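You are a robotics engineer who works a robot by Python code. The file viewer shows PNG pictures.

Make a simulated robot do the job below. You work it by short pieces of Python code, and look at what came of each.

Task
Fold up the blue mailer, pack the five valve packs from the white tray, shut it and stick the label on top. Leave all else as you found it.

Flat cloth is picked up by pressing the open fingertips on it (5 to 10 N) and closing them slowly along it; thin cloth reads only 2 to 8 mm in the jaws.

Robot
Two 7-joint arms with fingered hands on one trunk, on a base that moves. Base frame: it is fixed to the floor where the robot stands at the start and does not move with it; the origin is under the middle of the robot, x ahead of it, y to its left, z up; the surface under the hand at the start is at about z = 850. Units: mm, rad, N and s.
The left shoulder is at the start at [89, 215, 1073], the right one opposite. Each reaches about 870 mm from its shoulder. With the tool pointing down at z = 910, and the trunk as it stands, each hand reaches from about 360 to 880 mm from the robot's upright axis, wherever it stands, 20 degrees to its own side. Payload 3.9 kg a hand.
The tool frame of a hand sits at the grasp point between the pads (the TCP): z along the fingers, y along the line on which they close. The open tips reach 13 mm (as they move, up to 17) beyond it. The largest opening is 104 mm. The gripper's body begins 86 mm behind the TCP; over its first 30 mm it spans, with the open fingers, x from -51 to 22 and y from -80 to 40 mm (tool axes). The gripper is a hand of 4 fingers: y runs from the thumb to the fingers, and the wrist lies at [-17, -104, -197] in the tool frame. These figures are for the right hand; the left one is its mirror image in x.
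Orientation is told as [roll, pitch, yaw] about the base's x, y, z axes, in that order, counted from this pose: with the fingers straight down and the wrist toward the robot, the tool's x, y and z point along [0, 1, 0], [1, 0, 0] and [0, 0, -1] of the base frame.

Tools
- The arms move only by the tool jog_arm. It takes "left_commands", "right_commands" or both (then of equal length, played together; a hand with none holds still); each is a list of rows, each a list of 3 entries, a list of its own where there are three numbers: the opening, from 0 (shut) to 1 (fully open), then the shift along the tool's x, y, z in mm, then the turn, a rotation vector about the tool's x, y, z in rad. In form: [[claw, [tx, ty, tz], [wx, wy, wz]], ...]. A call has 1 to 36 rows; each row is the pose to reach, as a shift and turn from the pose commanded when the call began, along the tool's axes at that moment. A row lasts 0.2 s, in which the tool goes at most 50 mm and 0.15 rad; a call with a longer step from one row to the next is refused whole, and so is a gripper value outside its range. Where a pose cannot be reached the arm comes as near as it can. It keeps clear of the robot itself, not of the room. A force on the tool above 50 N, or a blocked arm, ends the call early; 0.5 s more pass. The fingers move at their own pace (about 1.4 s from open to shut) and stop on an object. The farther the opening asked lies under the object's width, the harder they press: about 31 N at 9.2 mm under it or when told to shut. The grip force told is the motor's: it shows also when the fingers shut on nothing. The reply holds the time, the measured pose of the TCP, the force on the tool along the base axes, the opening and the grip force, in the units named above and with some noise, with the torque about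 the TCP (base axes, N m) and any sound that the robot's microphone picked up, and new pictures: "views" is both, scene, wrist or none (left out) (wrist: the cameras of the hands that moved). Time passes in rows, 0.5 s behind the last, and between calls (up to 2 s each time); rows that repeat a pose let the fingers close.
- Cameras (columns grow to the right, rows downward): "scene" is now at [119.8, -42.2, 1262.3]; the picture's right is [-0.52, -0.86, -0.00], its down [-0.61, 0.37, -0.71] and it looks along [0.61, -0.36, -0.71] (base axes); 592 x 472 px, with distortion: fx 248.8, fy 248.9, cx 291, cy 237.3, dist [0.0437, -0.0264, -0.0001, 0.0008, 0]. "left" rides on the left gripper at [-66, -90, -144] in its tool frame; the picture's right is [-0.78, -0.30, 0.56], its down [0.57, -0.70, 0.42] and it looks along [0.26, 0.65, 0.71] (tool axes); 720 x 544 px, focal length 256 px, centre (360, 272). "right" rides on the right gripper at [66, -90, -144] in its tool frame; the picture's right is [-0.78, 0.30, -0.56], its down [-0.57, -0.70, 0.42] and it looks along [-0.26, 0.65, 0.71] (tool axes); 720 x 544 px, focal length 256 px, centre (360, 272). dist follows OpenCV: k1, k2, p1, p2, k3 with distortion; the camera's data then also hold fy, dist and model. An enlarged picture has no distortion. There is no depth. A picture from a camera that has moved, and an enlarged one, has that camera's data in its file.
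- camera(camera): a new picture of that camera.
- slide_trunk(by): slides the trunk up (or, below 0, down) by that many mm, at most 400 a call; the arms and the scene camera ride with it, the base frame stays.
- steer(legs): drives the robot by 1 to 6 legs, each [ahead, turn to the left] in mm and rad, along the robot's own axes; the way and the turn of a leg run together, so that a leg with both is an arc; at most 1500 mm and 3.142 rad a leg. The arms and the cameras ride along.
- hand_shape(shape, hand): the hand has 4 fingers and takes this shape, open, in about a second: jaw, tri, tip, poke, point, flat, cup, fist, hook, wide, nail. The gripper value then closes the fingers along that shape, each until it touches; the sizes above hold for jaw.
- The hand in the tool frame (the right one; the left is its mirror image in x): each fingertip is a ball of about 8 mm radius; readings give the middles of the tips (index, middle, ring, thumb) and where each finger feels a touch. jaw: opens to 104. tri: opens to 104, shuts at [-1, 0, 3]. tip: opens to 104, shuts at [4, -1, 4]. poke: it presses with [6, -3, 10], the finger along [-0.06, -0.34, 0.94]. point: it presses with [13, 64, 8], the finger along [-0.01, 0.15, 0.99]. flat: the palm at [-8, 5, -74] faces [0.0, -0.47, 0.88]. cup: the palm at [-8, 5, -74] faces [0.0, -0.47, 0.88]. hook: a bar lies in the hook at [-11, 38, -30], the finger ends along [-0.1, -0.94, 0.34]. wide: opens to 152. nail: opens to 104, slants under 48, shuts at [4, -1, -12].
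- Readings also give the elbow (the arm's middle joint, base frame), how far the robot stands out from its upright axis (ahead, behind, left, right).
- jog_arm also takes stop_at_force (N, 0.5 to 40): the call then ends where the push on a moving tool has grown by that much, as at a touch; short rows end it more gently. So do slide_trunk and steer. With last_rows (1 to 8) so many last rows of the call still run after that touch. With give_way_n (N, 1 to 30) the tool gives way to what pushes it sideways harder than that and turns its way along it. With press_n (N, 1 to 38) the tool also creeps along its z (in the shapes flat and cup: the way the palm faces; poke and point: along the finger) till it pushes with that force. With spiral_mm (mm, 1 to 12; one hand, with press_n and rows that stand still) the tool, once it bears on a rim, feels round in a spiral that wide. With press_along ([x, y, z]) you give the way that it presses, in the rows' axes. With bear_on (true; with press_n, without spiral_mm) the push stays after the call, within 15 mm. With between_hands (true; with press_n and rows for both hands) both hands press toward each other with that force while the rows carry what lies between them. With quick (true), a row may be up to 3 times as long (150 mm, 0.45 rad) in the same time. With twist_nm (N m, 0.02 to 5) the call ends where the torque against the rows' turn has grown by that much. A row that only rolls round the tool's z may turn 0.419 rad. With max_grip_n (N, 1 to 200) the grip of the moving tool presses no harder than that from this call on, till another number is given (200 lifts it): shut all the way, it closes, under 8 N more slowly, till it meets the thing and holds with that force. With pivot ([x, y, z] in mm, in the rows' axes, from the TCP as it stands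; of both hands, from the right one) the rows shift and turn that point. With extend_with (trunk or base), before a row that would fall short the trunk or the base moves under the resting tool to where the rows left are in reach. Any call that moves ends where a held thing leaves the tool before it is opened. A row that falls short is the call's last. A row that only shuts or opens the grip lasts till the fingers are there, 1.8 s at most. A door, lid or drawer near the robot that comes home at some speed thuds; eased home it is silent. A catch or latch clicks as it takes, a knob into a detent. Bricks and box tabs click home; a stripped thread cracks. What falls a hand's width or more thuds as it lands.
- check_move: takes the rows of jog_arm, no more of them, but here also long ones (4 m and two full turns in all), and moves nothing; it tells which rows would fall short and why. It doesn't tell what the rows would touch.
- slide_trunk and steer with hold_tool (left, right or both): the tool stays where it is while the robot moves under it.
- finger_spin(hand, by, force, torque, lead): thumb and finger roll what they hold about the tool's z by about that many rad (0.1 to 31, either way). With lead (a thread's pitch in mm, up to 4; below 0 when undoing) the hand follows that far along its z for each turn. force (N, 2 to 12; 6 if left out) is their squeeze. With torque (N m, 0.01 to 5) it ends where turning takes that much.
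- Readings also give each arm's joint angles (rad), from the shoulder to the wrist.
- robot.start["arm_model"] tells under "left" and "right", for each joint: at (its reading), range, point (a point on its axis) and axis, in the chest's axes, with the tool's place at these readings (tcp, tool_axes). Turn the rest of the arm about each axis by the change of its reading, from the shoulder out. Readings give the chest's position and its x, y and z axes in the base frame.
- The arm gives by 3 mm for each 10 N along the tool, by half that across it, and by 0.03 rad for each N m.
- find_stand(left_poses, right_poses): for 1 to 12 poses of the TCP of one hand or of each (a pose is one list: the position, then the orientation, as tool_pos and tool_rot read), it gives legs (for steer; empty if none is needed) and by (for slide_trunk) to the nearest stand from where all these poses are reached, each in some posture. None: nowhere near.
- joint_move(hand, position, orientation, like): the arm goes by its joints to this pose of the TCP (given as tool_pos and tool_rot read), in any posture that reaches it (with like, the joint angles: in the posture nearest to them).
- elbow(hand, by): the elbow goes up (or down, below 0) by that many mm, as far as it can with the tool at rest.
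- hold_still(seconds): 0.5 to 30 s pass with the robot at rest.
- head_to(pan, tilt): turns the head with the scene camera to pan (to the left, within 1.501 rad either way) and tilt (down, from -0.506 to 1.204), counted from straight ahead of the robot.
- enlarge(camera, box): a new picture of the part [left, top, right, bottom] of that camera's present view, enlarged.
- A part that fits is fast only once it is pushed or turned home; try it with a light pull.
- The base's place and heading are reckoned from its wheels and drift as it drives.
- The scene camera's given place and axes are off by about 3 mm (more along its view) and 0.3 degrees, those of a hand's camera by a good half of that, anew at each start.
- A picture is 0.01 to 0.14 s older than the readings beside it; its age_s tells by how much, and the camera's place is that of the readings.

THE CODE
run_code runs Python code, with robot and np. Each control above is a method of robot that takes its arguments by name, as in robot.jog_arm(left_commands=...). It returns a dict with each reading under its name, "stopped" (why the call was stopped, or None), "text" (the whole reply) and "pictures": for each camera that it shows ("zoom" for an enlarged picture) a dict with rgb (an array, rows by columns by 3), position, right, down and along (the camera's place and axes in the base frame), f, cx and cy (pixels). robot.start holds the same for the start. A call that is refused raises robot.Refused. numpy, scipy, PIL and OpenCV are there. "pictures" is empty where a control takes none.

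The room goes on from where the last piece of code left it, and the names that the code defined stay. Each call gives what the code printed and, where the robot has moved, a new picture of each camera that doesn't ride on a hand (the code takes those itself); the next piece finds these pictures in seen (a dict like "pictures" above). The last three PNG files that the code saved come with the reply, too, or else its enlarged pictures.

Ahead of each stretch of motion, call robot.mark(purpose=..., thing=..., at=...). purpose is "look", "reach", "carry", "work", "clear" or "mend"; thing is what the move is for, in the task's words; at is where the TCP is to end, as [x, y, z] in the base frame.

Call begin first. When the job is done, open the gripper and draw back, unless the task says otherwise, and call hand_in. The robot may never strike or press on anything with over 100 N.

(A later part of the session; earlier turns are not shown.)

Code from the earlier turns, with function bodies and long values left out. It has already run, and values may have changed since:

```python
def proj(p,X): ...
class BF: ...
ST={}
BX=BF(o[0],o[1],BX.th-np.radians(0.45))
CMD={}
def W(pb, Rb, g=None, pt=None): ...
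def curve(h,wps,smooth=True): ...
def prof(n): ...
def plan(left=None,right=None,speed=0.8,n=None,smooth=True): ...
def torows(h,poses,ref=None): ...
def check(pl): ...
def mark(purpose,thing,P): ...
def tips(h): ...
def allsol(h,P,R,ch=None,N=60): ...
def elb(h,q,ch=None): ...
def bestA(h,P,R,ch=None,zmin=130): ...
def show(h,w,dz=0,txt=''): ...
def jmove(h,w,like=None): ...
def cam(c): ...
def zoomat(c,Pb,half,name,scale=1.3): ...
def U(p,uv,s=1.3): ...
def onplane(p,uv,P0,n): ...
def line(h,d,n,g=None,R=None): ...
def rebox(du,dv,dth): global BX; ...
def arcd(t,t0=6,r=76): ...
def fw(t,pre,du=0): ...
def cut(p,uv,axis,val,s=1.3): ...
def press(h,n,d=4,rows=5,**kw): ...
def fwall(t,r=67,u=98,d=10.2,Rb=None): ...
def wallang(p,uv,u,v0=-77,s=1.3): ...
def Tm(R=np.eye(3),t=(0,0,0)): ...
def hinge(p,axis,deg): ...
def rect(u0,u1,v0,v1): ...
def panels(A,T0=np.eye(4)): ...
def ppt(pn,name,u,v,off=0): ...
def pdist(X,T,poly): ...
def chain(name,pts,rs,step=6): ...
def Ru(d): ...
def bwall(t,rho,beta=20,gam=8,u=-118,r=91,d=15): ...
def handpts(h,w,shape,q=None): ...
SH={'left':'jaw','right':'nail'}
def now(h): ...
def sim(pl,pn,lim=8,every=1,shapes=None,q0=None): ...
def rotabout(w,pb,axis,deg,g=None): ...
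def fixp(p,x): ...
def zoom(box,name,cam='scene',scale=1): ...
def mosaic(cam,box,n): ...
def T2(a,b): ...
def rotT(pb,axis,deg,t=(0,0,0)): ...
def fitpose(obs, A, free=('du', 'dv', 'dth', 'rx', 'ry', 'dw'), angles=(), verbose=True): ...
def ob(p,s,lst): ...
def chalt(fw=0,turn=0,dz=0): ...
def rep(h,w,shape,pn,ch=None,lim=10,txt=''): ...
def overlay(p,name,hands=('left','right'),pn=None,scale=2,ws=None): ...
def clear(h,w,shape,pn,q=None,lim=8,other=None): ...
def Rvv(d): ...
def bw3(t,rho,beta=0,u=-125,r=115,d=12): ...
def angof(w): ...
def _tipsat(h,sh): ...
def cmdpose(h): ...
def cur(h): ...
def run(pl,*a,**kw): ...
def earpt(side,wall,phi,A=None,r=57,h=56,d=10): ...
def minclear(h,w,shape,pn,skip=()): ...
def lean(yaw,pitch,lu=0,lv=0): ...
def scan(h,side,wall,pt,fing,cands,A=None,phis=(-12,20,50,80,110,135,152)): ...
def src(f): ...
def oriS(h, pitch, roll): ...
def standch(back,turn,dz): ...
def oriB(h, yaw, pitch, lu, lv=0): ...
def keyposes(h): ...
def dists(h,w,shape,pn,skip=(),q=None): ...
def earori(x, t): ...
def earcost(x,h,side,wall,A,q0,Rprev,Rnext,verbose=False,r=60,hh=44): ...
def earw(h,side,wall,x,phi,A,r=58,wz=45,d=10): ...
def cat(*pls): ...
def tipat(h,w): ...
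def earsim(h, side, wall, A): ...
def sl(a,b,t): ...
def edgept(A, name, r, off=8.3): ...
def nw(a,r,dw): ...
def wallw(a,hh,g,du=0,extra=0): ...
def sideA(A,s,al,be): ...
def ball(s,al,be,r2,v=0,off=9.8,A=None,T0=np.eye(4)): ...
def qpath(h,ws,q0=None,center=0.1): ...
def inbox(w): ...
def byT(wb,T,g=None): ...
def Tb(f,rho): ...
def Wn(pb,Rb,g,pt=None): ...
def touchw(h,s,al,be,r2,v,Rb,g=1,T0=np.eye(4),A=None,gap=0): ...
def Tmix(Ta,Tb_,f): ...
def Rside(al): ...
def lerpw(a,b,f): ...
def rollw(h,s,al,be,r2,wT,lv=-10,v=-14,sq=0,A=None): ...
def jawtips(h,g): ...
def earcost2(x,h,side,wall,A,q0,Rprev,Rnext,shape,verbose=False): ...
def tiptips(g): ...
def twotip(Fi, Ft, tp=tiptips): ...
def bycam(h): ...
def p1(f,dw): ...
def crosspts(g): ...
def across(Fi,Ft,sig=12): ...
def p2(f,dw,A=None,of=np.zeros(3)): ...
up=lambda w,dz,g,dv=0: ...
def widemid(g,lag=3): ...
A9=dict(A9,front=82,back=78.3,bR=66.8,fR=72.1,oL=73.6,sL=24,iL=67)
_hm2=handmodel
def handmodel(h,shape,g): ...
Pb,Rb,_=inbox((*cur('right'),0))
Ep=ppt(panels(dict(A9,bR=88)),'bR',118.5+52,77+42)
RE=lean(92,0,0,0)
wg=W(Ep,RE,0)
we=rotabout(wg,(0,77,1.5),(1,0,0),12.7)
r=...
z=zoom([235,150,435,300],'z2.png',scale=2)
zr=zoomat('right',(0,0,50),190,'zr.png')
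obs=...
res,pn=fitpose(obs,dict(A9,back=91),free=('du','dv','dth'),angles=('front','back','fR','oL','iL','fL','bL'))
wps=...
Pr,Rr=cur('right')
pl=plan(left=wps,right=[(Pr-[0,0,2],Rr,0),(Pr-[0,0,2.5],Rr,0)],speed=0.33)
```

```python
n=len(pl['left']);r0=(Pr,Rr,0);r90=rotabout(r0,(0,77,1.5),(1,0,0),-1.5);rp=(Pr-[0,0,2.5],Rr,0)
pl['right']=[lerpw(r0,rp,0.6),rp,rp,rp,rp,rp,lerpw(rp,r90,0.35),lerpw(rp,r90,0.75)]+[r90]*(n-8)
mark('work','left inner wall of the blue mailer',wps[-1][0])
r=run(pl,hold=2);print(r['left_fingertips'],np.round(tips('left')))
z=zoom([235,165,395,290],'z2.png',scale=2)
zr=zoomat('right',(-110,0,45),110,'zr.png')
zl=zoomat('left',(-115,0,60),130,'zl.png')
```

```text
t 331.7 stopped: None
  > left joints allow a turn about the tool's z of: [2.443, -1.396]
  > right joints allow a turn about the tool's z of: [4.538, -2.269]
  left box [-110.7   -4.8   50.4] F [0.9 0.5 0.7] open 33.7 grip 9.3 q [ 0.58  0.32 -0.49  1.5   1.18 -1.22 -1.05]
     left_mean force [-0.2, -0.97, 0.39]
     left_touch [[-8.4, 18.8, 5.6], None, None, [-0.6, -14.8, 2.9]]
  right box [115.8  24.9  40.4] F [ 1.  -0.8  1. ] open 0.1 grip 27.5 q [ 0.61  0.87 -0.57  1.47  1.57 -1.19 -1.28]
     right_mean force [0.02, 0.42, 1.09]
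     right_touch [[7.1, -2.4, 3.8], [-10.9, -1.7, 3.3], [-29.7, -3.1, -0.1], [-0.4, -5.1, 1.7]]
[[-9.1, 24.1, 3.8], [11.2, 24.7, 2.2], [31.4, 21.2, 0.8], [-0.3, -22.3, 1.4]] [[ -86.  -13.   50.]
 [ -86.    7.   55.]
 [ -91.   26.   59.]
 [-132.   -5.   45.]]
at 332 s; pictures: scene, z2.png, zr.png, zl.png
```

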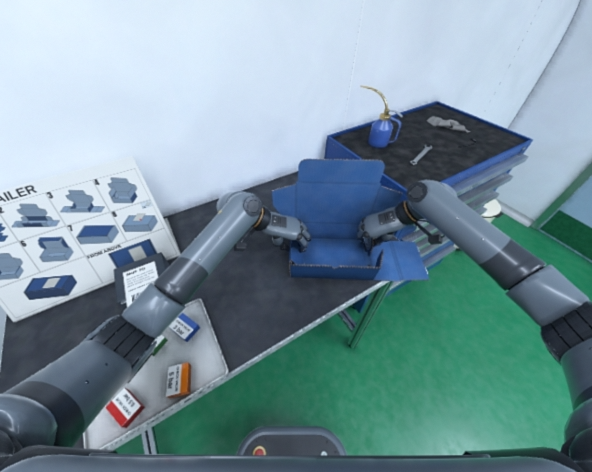

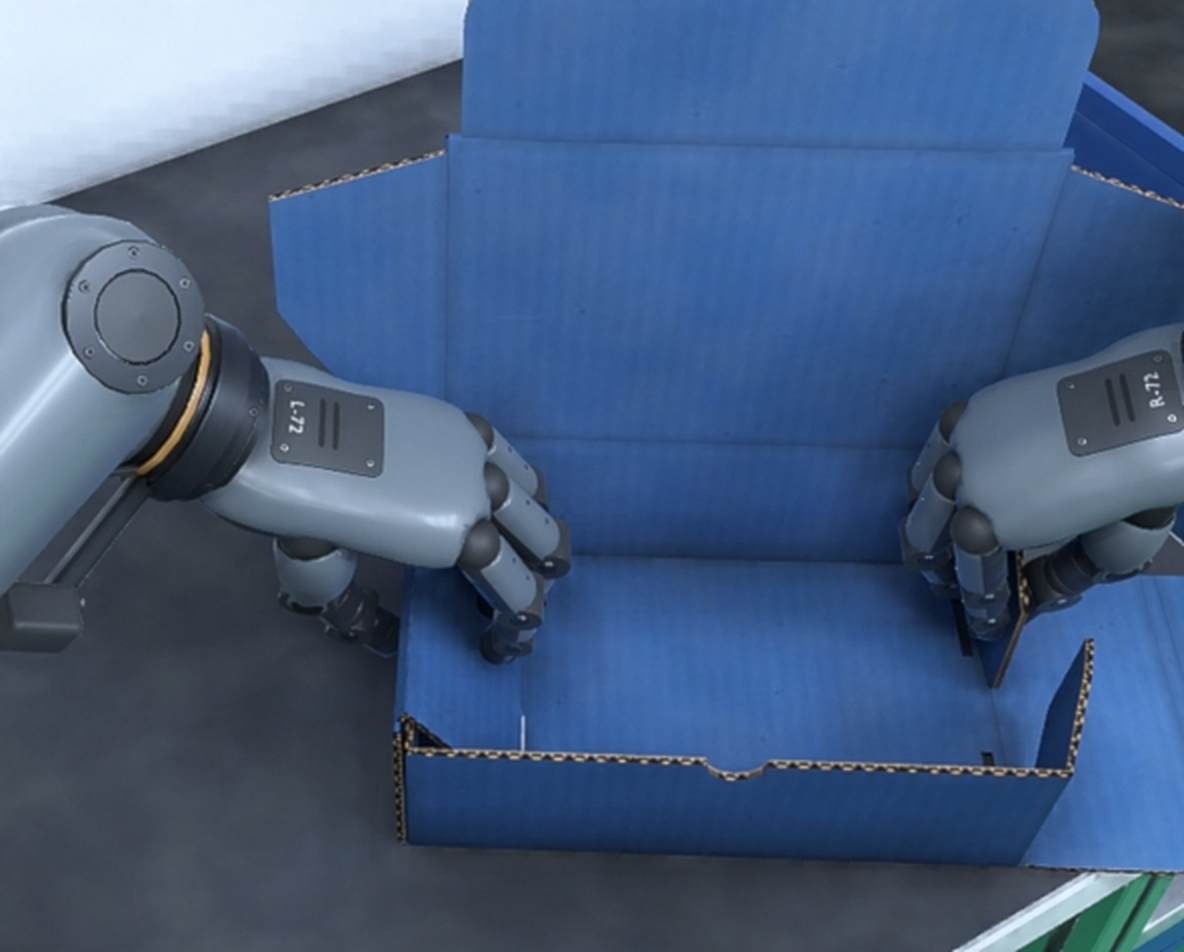

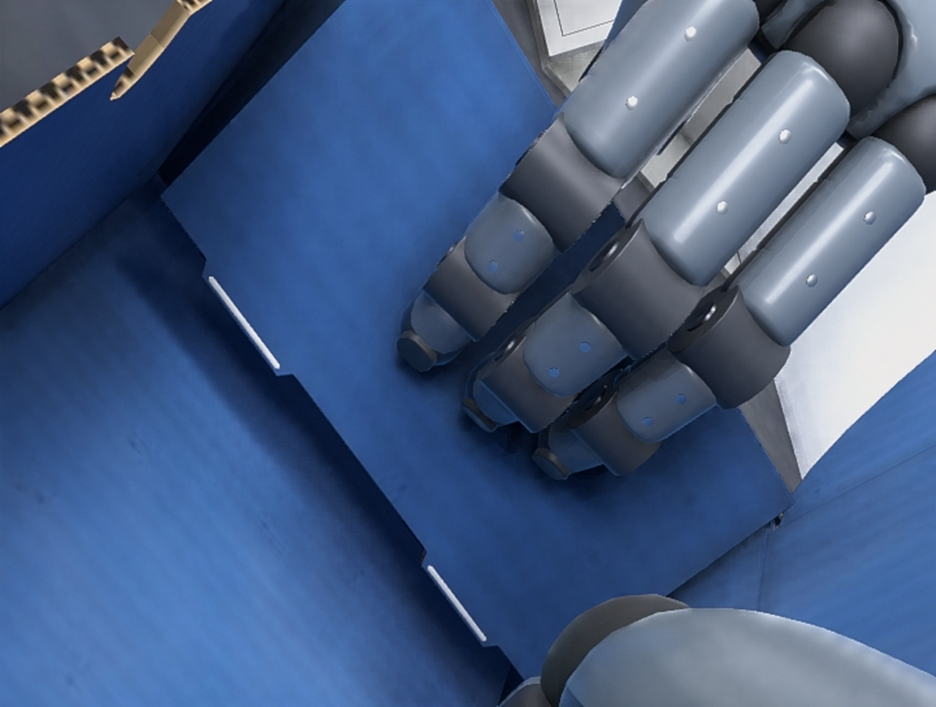

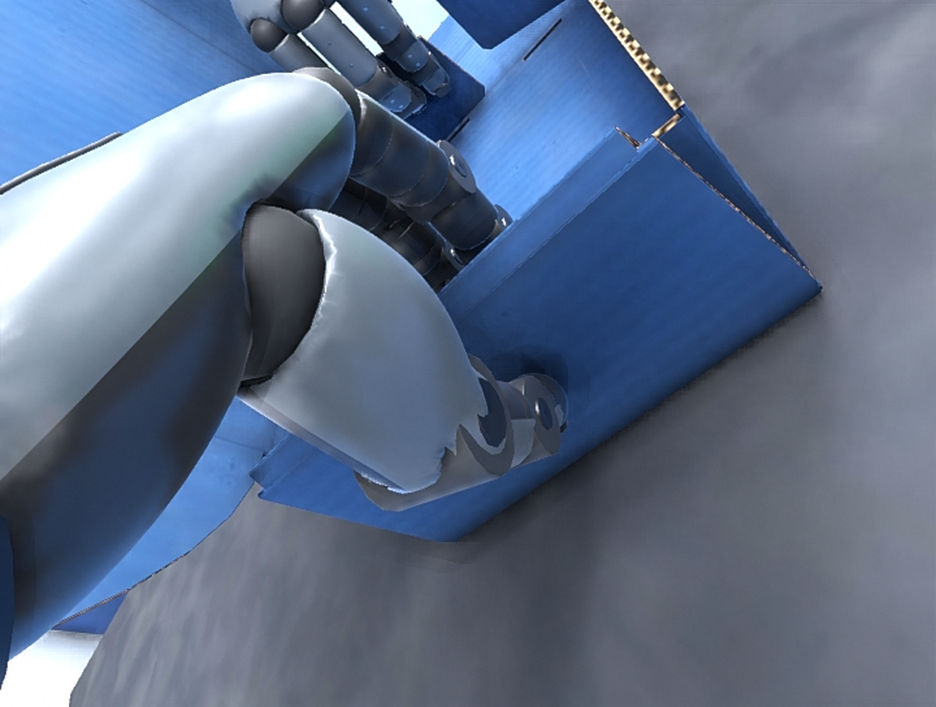

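```python
wps=[rollw('left','L',90,be,r2,wT,v=-12,sq=sq) for be,r2,wT,sq in[(160,42,41,0),(171,42,40,1),(180,42,39,5)]]
pl=plan(left=wps,n=9);print([round(w[2],2) for w in pl['left']],np.round(BX.inv(wps[-1][0]),1))
mark('work','left inner wall of the blue mailer',wps[-1][0])
r=run(pl,hold=3,max_grip_n=22);print(r['left_fingertips'],np.round(tips('left')))
z=zoom([235,165,395,290],'z2.png',scale=2)
zr=zoomat('right',(-110,0,45),110,'zr.png')
zl=zoomat('left',(-115,0,60),130,'zl.png')
```

```text
[0.29, 0.27, 0.24, 0.21, 0.18, 0.14, 0.09, 0.06, 0.05] [-117.8   -5.3   41.4]
t 334.8 stopped: None
  > left joints allow a turn about the tool's z of: [1.571, -1.571]
  left box [-118.2   -5.1   42.9] F [ 1.9 -0.1  2.6] open 15.5 grip 22.7 q [ 0.66  0.33 -0.61  1.5   1.01 -1.3  -0.91]
     left_mean force [-0.37, -1.02, 1.96]
     left_touch [[-7.5, 9.9, 3.7], [11.3, 10.4, 4.9], [29.2, 8.2, 1.4], [0.0, -3.8, 1.4]]
  right box [116.1  24.8  40.3] F [-0.2  0.1  0.3] open 0.1 grip 27.6 q [ 0.61  0.87 -0.57  1.47  1.57 -1.19 -1.28]
     right_mean force [-0.13, 0.01, 0.64]
     right_touch [[6.8, -2.4, 4.1], [-10.5, -2.4, 3.1], [-30.1, -0.7, -0.4], [0.1, -5.1, 2.1]]
[[-7.6, 15.0, 3.5], [10.3, 15.5, 2.5], [31.2, 13.6, -0.1], [0.5, -9.8, 0.9]] [[-103.  -12.   37.]
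 [-103.    5.   41.]
 [-104.   26.   48.]
 [-128.   -4.   43.]]
at 335 s; pictures: scene, z2.png, zr.png, zl.png
```

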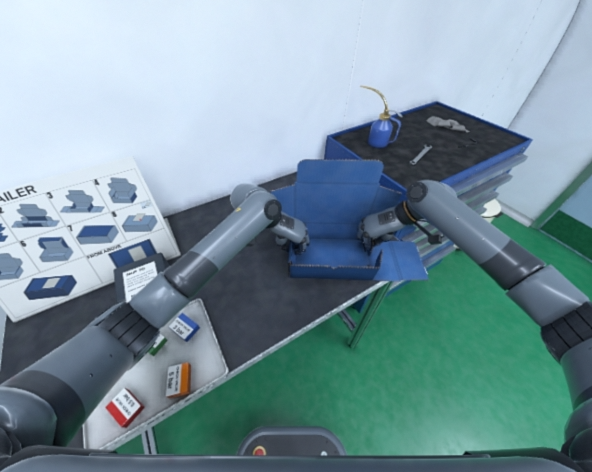

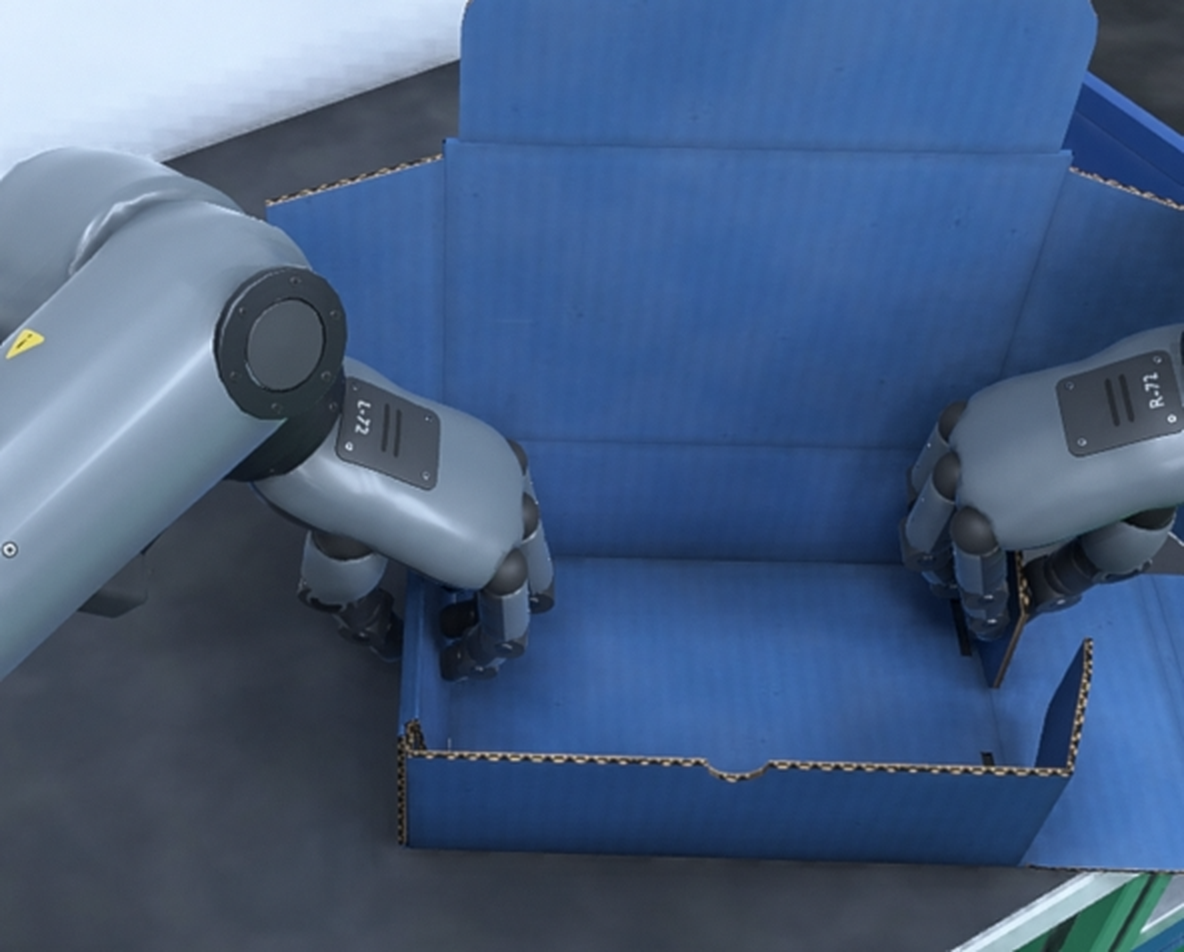

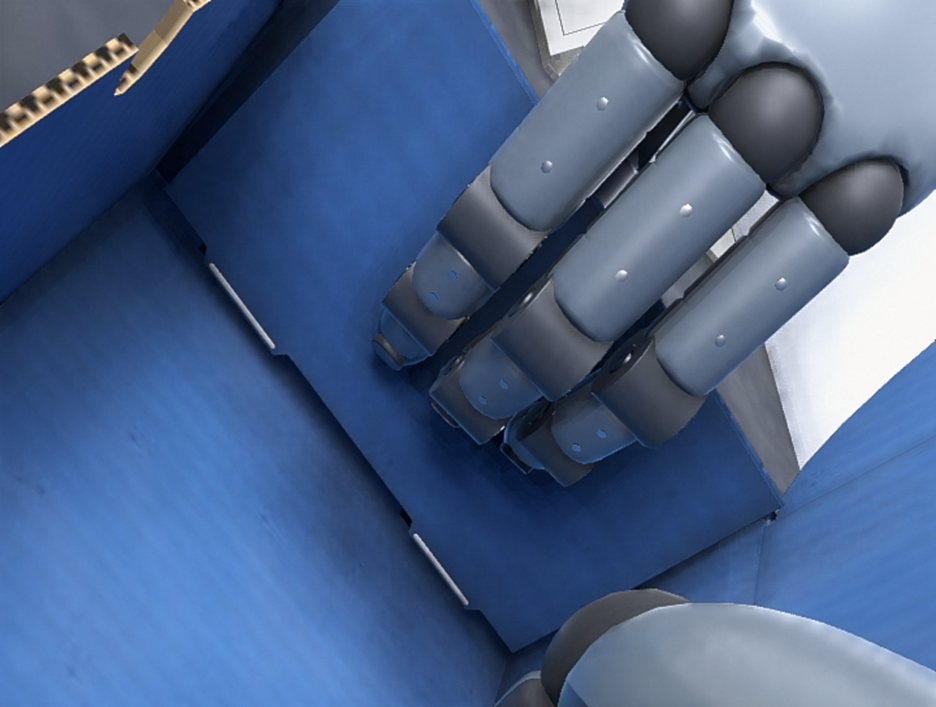

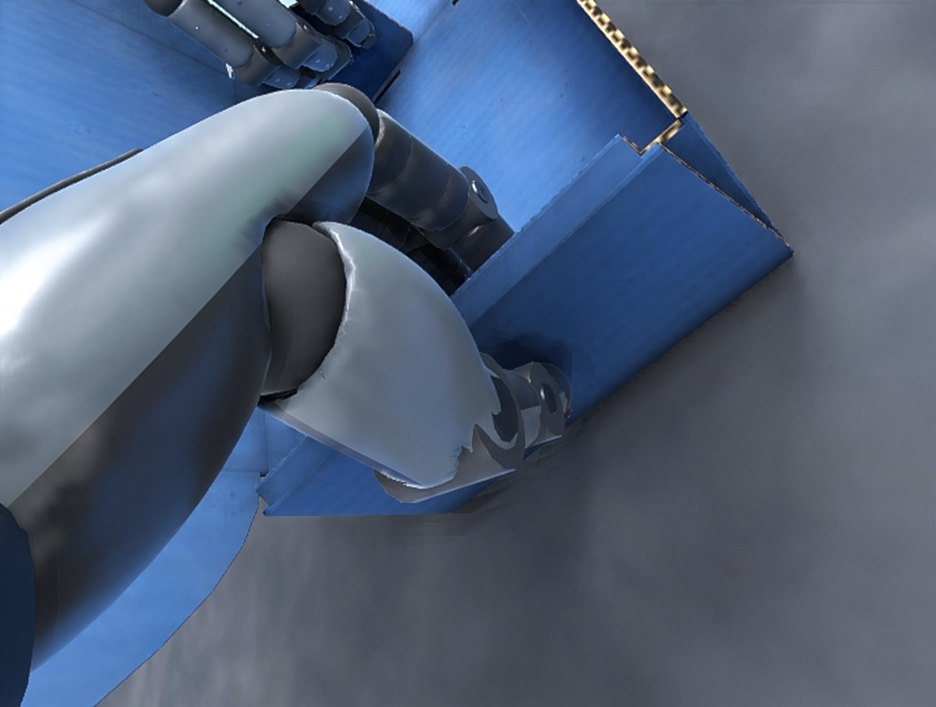

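```python
obs=ob(zl,1.3,[((660,143),'oL',(-197.5,-78.5),-1.5),((792,252),'oL',(-121.5,-78.5),-1.5),((620,135),'iL',(-204,-74),-1.5),((685,115),'front',(-118.5,-153),0)])
obs+=ob(zr,1.3,[((511,651),'iL',(-278,71.5),-1.5),((166,191),'iL',(-278,-71.5),-1.5),((289,355),'iL',(-278,-25),-1.5),((411,523),'iL',(-278,25),-1.5),((128,40),'front',(-10.5,-153),0)])
obs+=ob(z,2,[((409,753),'front',(-118.5,-153),0),((1070,773),'front',(118.5,-153),0),((401,738),'oL',(-197.5,-78.5),0),((403,846),'oL',(-121.5,-78.5),0),((412,721),'iL',(-204,-74),0),((444,139),'lid',(-110.5,304),0),((1071,152),'lid',(110.5,304),0)])
res,pn=fitpose(obs,sideA(A9,'L',90,175),free=('du','dv','dth'),angles=('front','back','oL','sL','iL'))
print(np.round(ppt(pn,'iL',-281,40),1))
z3=zoomat('right',(-115,41,3),28,'z3.png');z4=zoomat('right',(-115,-41,3),28,'z4.png')
```

```text
{'du': 0.59, 'dv': 0.39, 'dth': 0.13, 'front': 82.49, 'back': 91.64, 'oL': 89.78, 'sL': 40.84, 'iL': 133.04} res [ 1.1  1.4  1.6 -0.2 -0.1 -0.2  0.4 -1.5  0.3  0.3  0.1  0.5  0.6  1.
  0.1 -1.1  7.2 -3.7  0.6  1.   1.2 -0.1  0.5 -1.   0.7  0.9  0.8 -1.2
  0.9  0.3  0.3 -0.4]
[-108.6   40.1    5.9]
at 335 s; pictures: z3.png, z4.png
```

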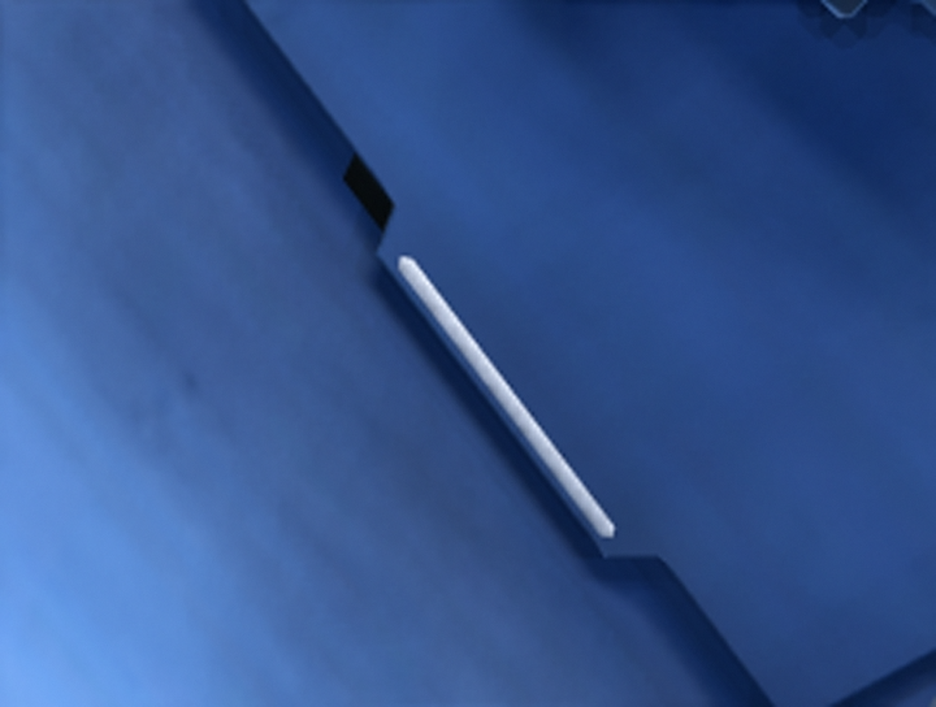

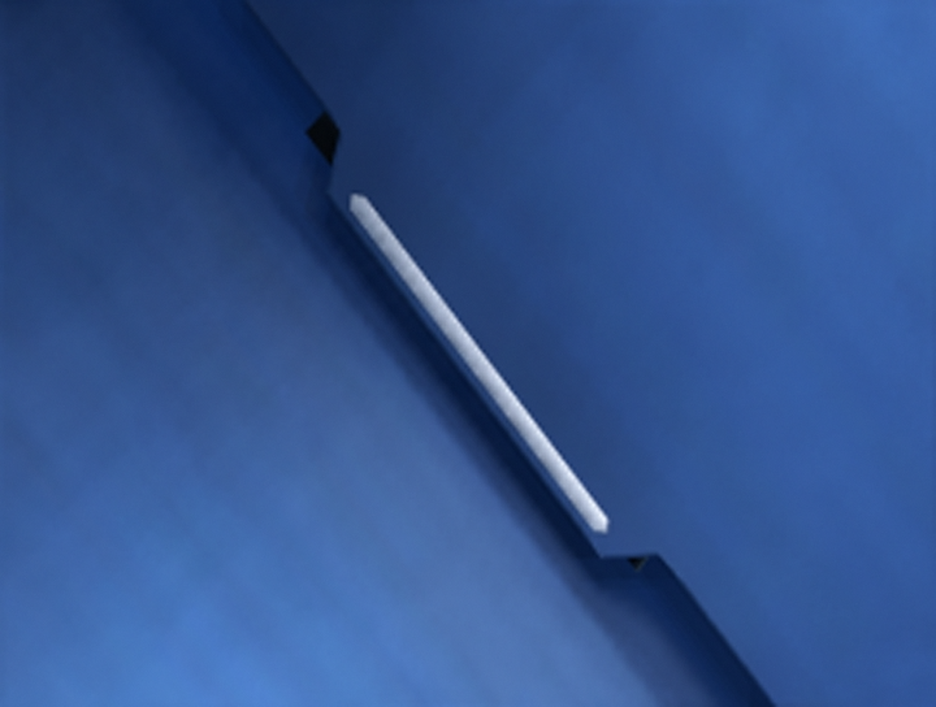

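```python
z3=zoomat('left',(-118,-76,76),26,'z3.png')
uv=proj(cam('scene'),BX.p((-118,-76,70)))[0];z4=zoom([int(uv[0]-16),int(uv[1]-13),int(uv[0]+16),int(uv[1]+13)],'z4.png',scale=1.5)
z5=zoomat('right',(-116,70,72),30,'z5.png')
```

```text
at 335 s; pictures: z3.png, z4.png, z5.png
```

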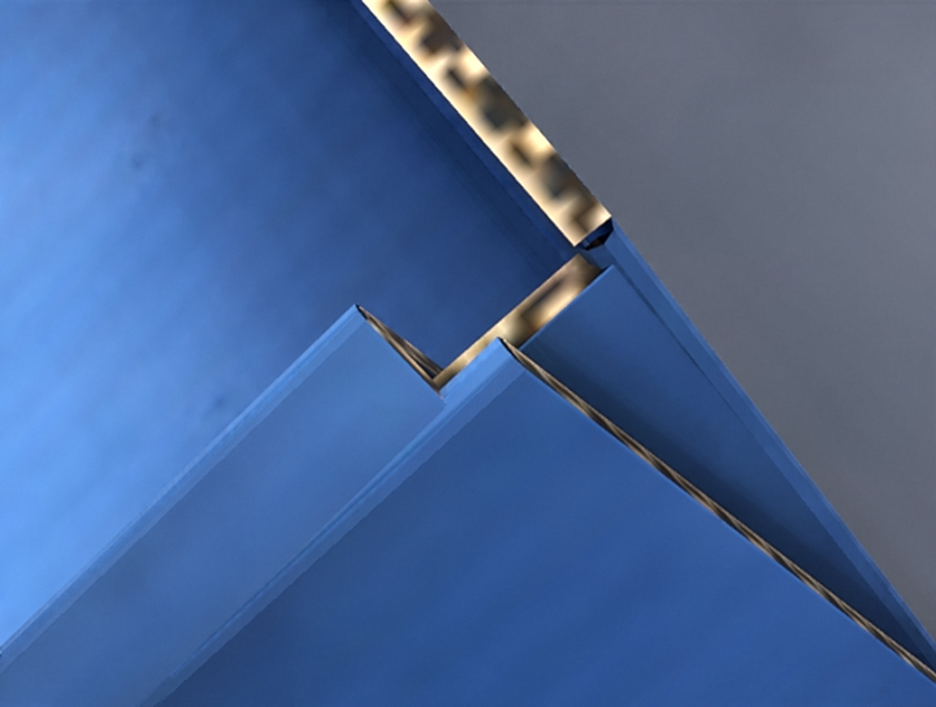

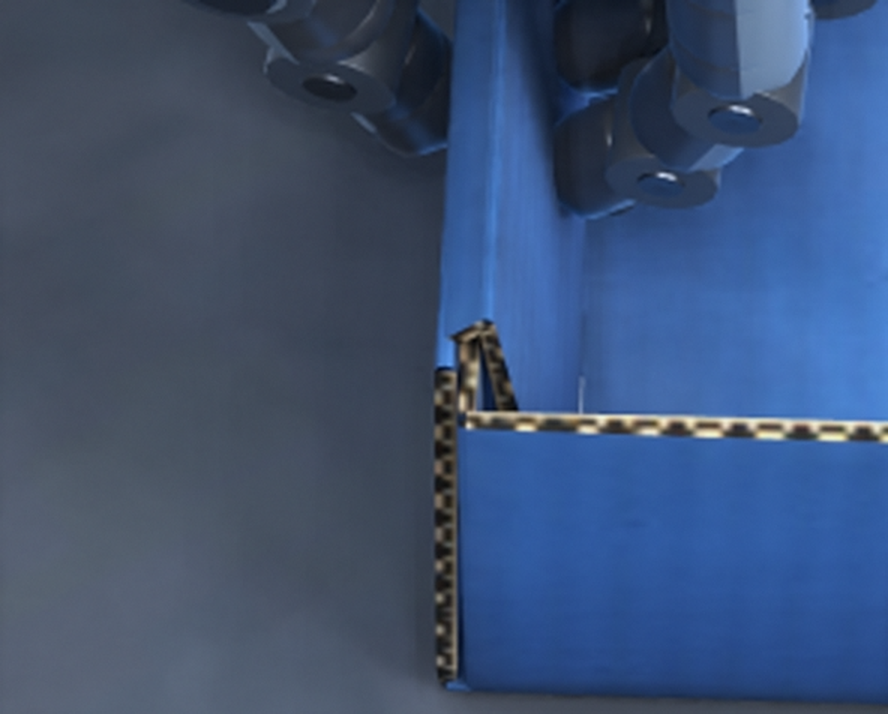

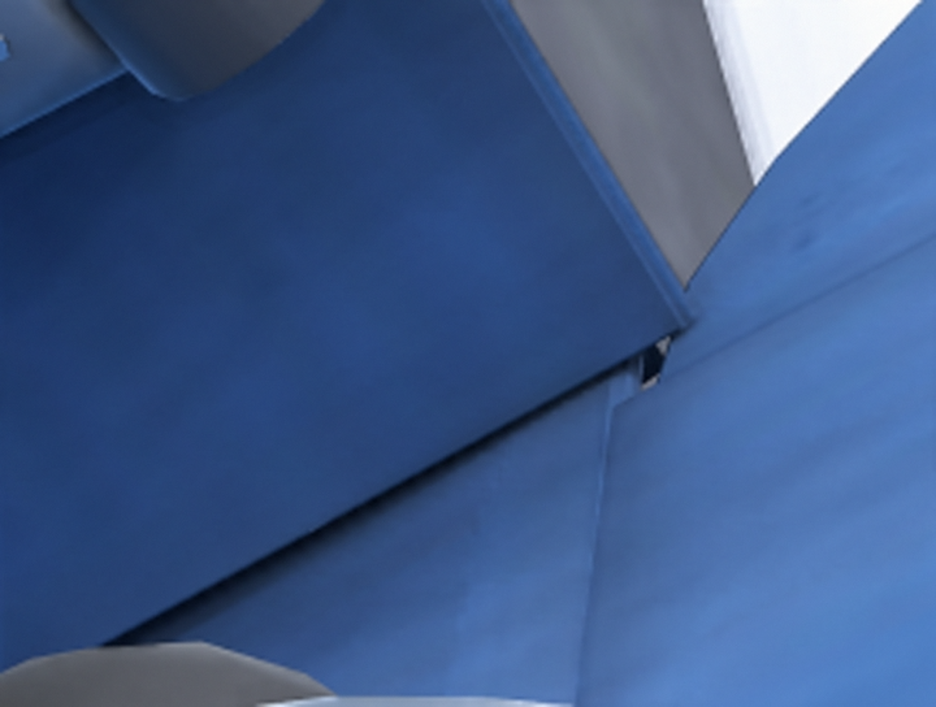

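```python
c0=(*cur('left'),0.0);tl=tips('left')
w=rotabout(c0,(-123,0,tl[3][2]),(0,1,0),14);w=(w[0]-[0,0,2.5],w[1],0.0)
print(np.round(BX.inv(w[0]+np.array(ST['left_fingertips'])@w[1].T),1))
mark('work','left inner wall of the blue mailer: press it home',w[0])
r=run(plan(left=[w],n=7),hold=3,max_grip_n=31);print(r['left_fingertips'],np.round(tips('left')))
uv=proj(cam('scene'),BX.p((-118,-76,70)))[0];z4=zoom([int(uv[0]-16),int(uv[1]-13),int(uv[0]+16),int(uv[1]+13)],'z4.png',scale=1.5)
z3=zoomat('right',(-115,41,3),28,'z3.png')
```

```text
[[-105.2  -12.2   28.7]
 [-103.6    5.2   32.5]
 [-103.6   25.4   38.9]
 [-127.8   -4.7   39.7]]
t 336.9 stopped: None
  > left joints allow a turn about the tool's z of: [1.047, -2.094]
  left box [-118.6   -4.2   40.9] F [-0.5 -0.9  8. ] open 11.2 grip 31.1 q [ 0.76  0.3  -0.74  1.44  0.87 -1.4  -0.8 ]
     left_mean force [-0.2, 1.48, 7.85]
     left_touch [[-7.5, 8.2, 4.3], [8.7, 7.8, 5.4], [30.4, 4.5, -0.2], [0.7, -2.9, 0.1]]
  right box [116.1  24.6  40.4] F [1.3 0.4 0.3] open 0.1 grip 28.3 q [ 0.61  0.87 -0.57  1.47  1.57 -1.19 -1.28]
     right_mean force [0.52, -1.6, 0.08]
     right_touch [[6.7, -2.0, 3.5], [-10.8, -2.1, 2.8], [-29.9, -1.2, -0.1], [0.0, -4.3, 2.3]]
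[[-8.6, 12.4, 3.1], [11.4, 11.2, 2.4], [29.8, 10.2, -1.3], [-0.2, -8.9, 0.7]] [[-108.  -12.   33.]
 [-108.    7.   37.]
 [-107.   25.   44.]
 [-127.   -4.   43.]]
at 337 s; pictures: scene, z4.png, z3.png
```

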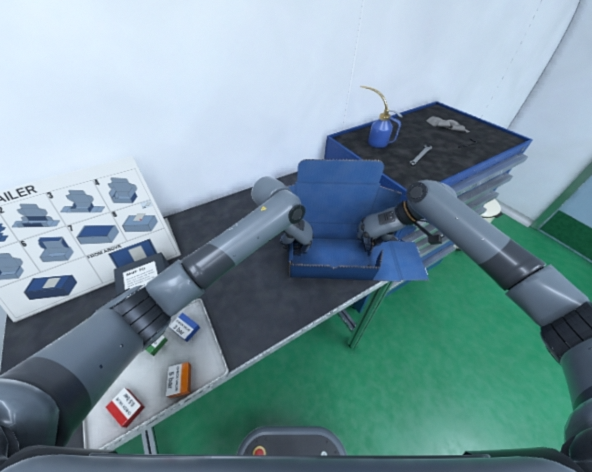

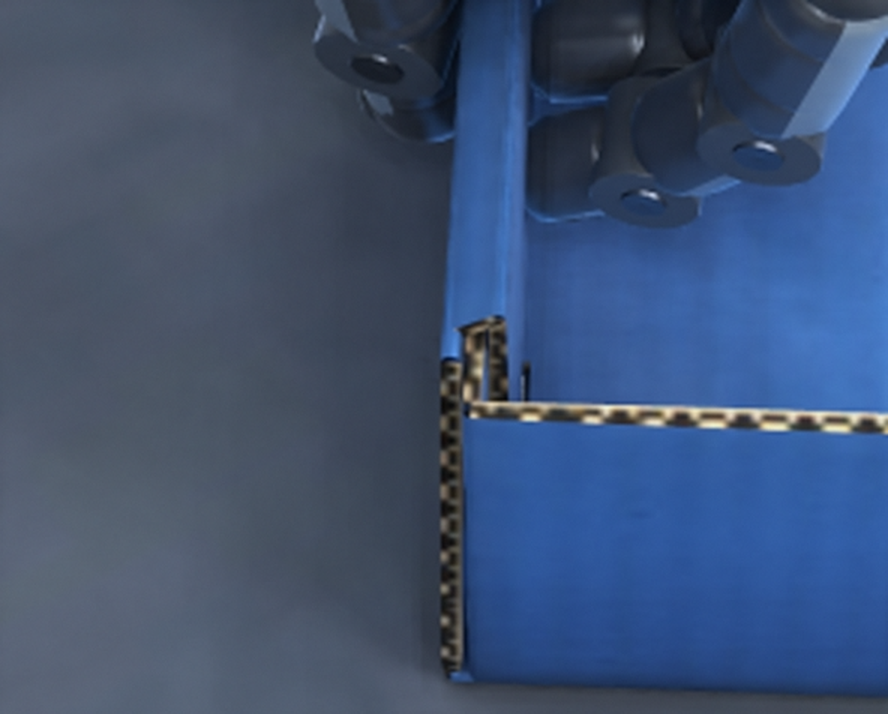

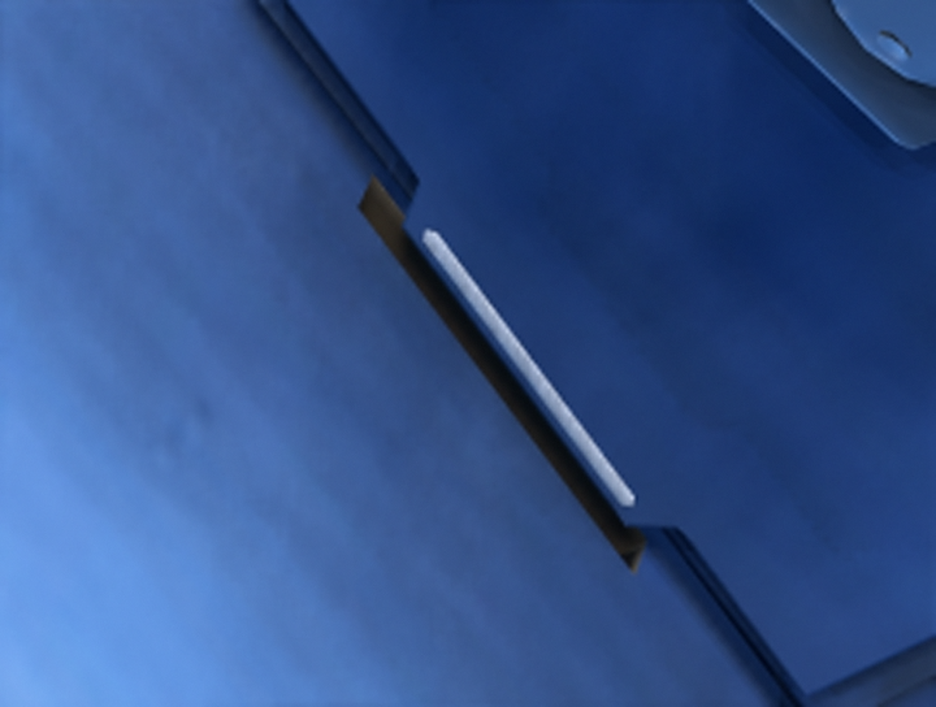

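```python
c0=(*cur('left'),0.0);tl=tips('left')
w=rotabout(c0,(-123,0,tl[3][2]),(0,1,0),8);w=(w[0]-[0,0,3],w[1],0.0)
mark('work','left inner wall of the blue mailer: press it home',w[0])
r=run(plan(left=[w],n=5),hold=3);print(r['left_fingertips'],np.round(tips('left')))
uv=proj(cam('scene'),BX.p((-118,-76,70)))[0];z4=zoom([int(uv[0]-16),int(uv[1]-13),int(uv[0]+16),int(uv[1]+13)],'z4.png',scale=1.5)
z3=zoomat('right',(-115,41,3),28,'z3.png')
```

```text
t 338.6 stopped: None
  > left joints allow a turn about the tool's z of: [0.873, -2.269]
  left box [-117.7   -4.8   40.6] F [ 0.2  1.7 14.3] open 14.0 grip 31.0 q [ 0.81  0.27 -0.81  1.4   0.81 -1.45 -0.76]
     left_mean force [1.2, -0.38, 13.0]
     left_touch [[-8.1, 8.1, 3.6], [6.2, 8.4, 9.0], [29.8, 3.2, 1.1], [0.4, -14.8, -24.8]]
  right box [116.2  24.5  40.4] F [ 0.5  0.7 -0.5] open 0.1 grip 28.1 q [ 0.61  0.87 -0.57  1.46  1.57 -1.19 -1.28]
     right_mean force [0.97, -2.0, -0.03]
     right_touch [[7.3, -2.5, 4.2], [-10.5, -2.1, 2.7], [-29.9, -1.9, 0.1], [0.3, -5.1, 1.7]]
[[-8.0, 12.2, 1.3], [11.6, 12.0, 0.7], [29.9, 8.8, -2.3], [-0.2, -9.6, 1.0]] [[-108.  -13.   33.]
 [-106.    7.   37.]
 [-106.   24.   44.]
 [-127.   -5.   43.]]
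at 339 s; pictures: scene, z4.png, z3.png
```

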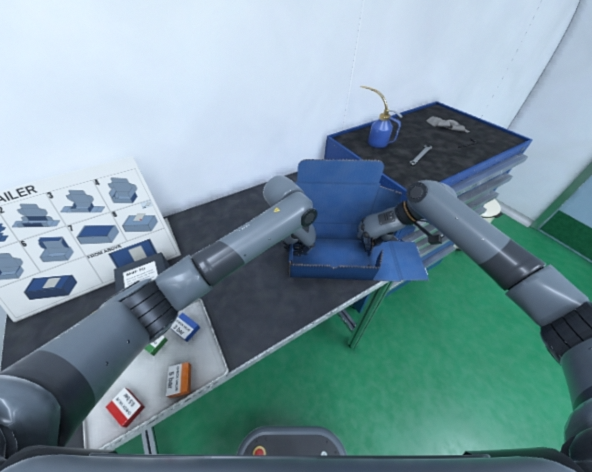

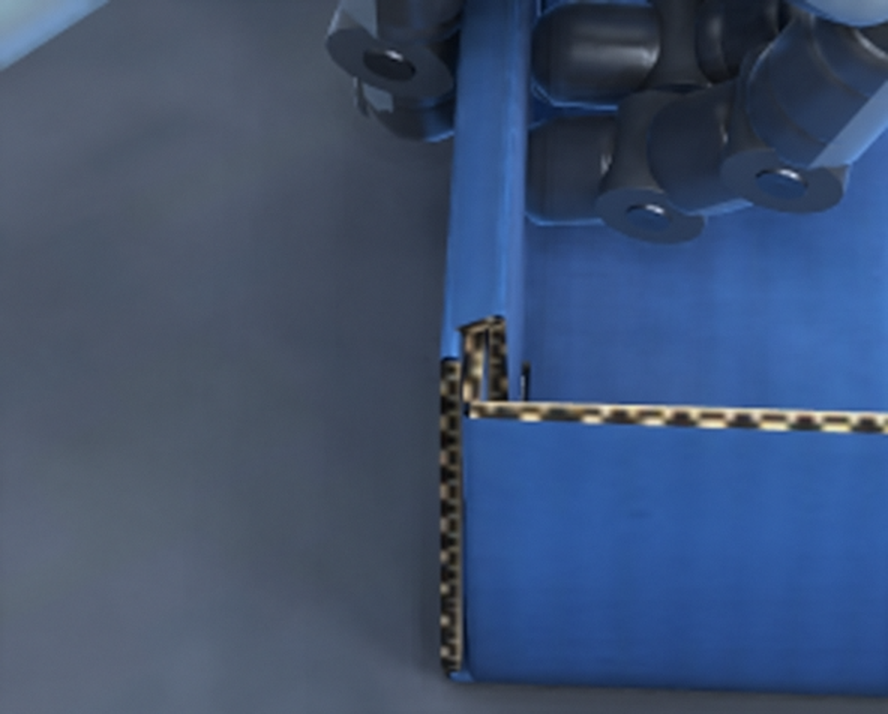

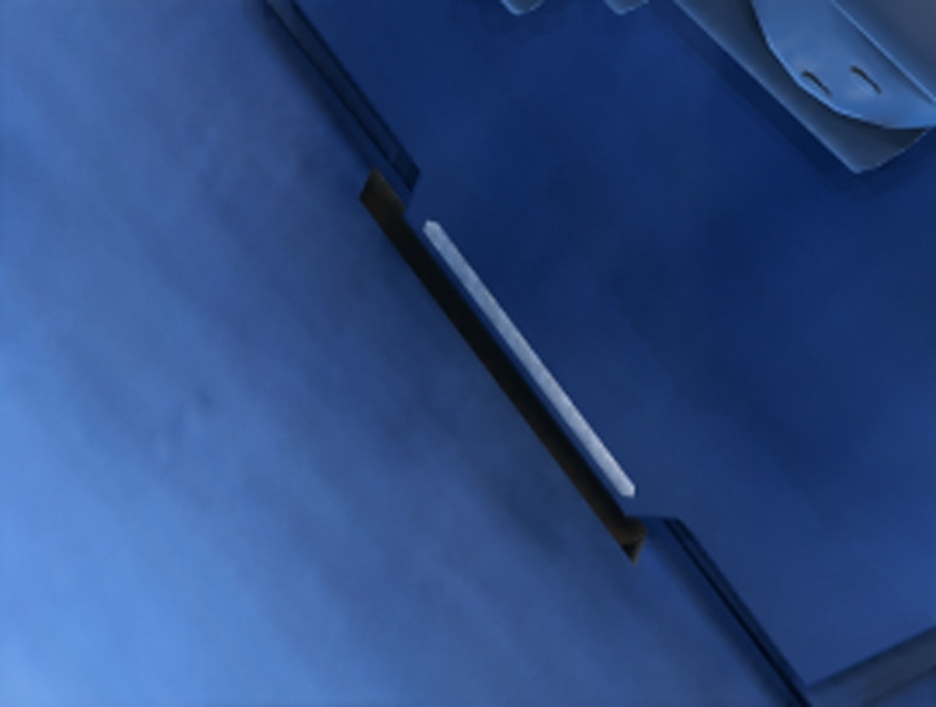

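```python
c0=(*cur('left'),0.0);tl=tips('left')
wl=rotabout(c0,(-123,0,tl[3][2]),(0,1,0),-9);wl=(wl[0]+[0,0,1.5],wl[1],0.0)
Pr,Rr=cur('right')
mark('clear','back-right ear of the blue mailer',Pr+[0,0,60])
r=run(plan(left=[wl],right=[(Pr+[0,0,1],Rr,0.12),(Pr+[0,0,8],Rr,0.2)],n=4),hold=1,max_grip_n=16)
z=zoom([235,150,435,300],'z2.png',scale=2)
overlay(z,'ov.png',hands=(),pn=panels(sideA(dict(A9,back=91,front=83),'L',90,180)),scale=2)
z3=zoomat('right',(-115,41,3),28,'z3.png')
```

```text
t 340.8 stopped: None
  > left joints allow a turn about the tool's z of: [1.047, -1.92]
  > right joints allow a turn about the tool's z of: [4.538, -2.269]
  left box [-117.7   -5.    40.8] F [0.2 0.  7.8] open 12.6 grip 16.1 q [ 0.76  0.3  -0.74  1.44  0.88 -1.39 -0.8 ]
     left_touch [[-8.2, 7.3, 4.1], [11.6, 5.9, 3.8], [30.5, 3.8, 0.8], [0.6, -4.7, 0.0]]
  right box [116.1  24.3  48.9] F [ 0.6  0.2 -0.5] open 31.7 grip 0.1 q [ 0.61  0.88 -0.56  1.48  1.57 -1.2  -1.27]
at 341 s; pictures: scene, z2.png, ov.png, z3.png
```

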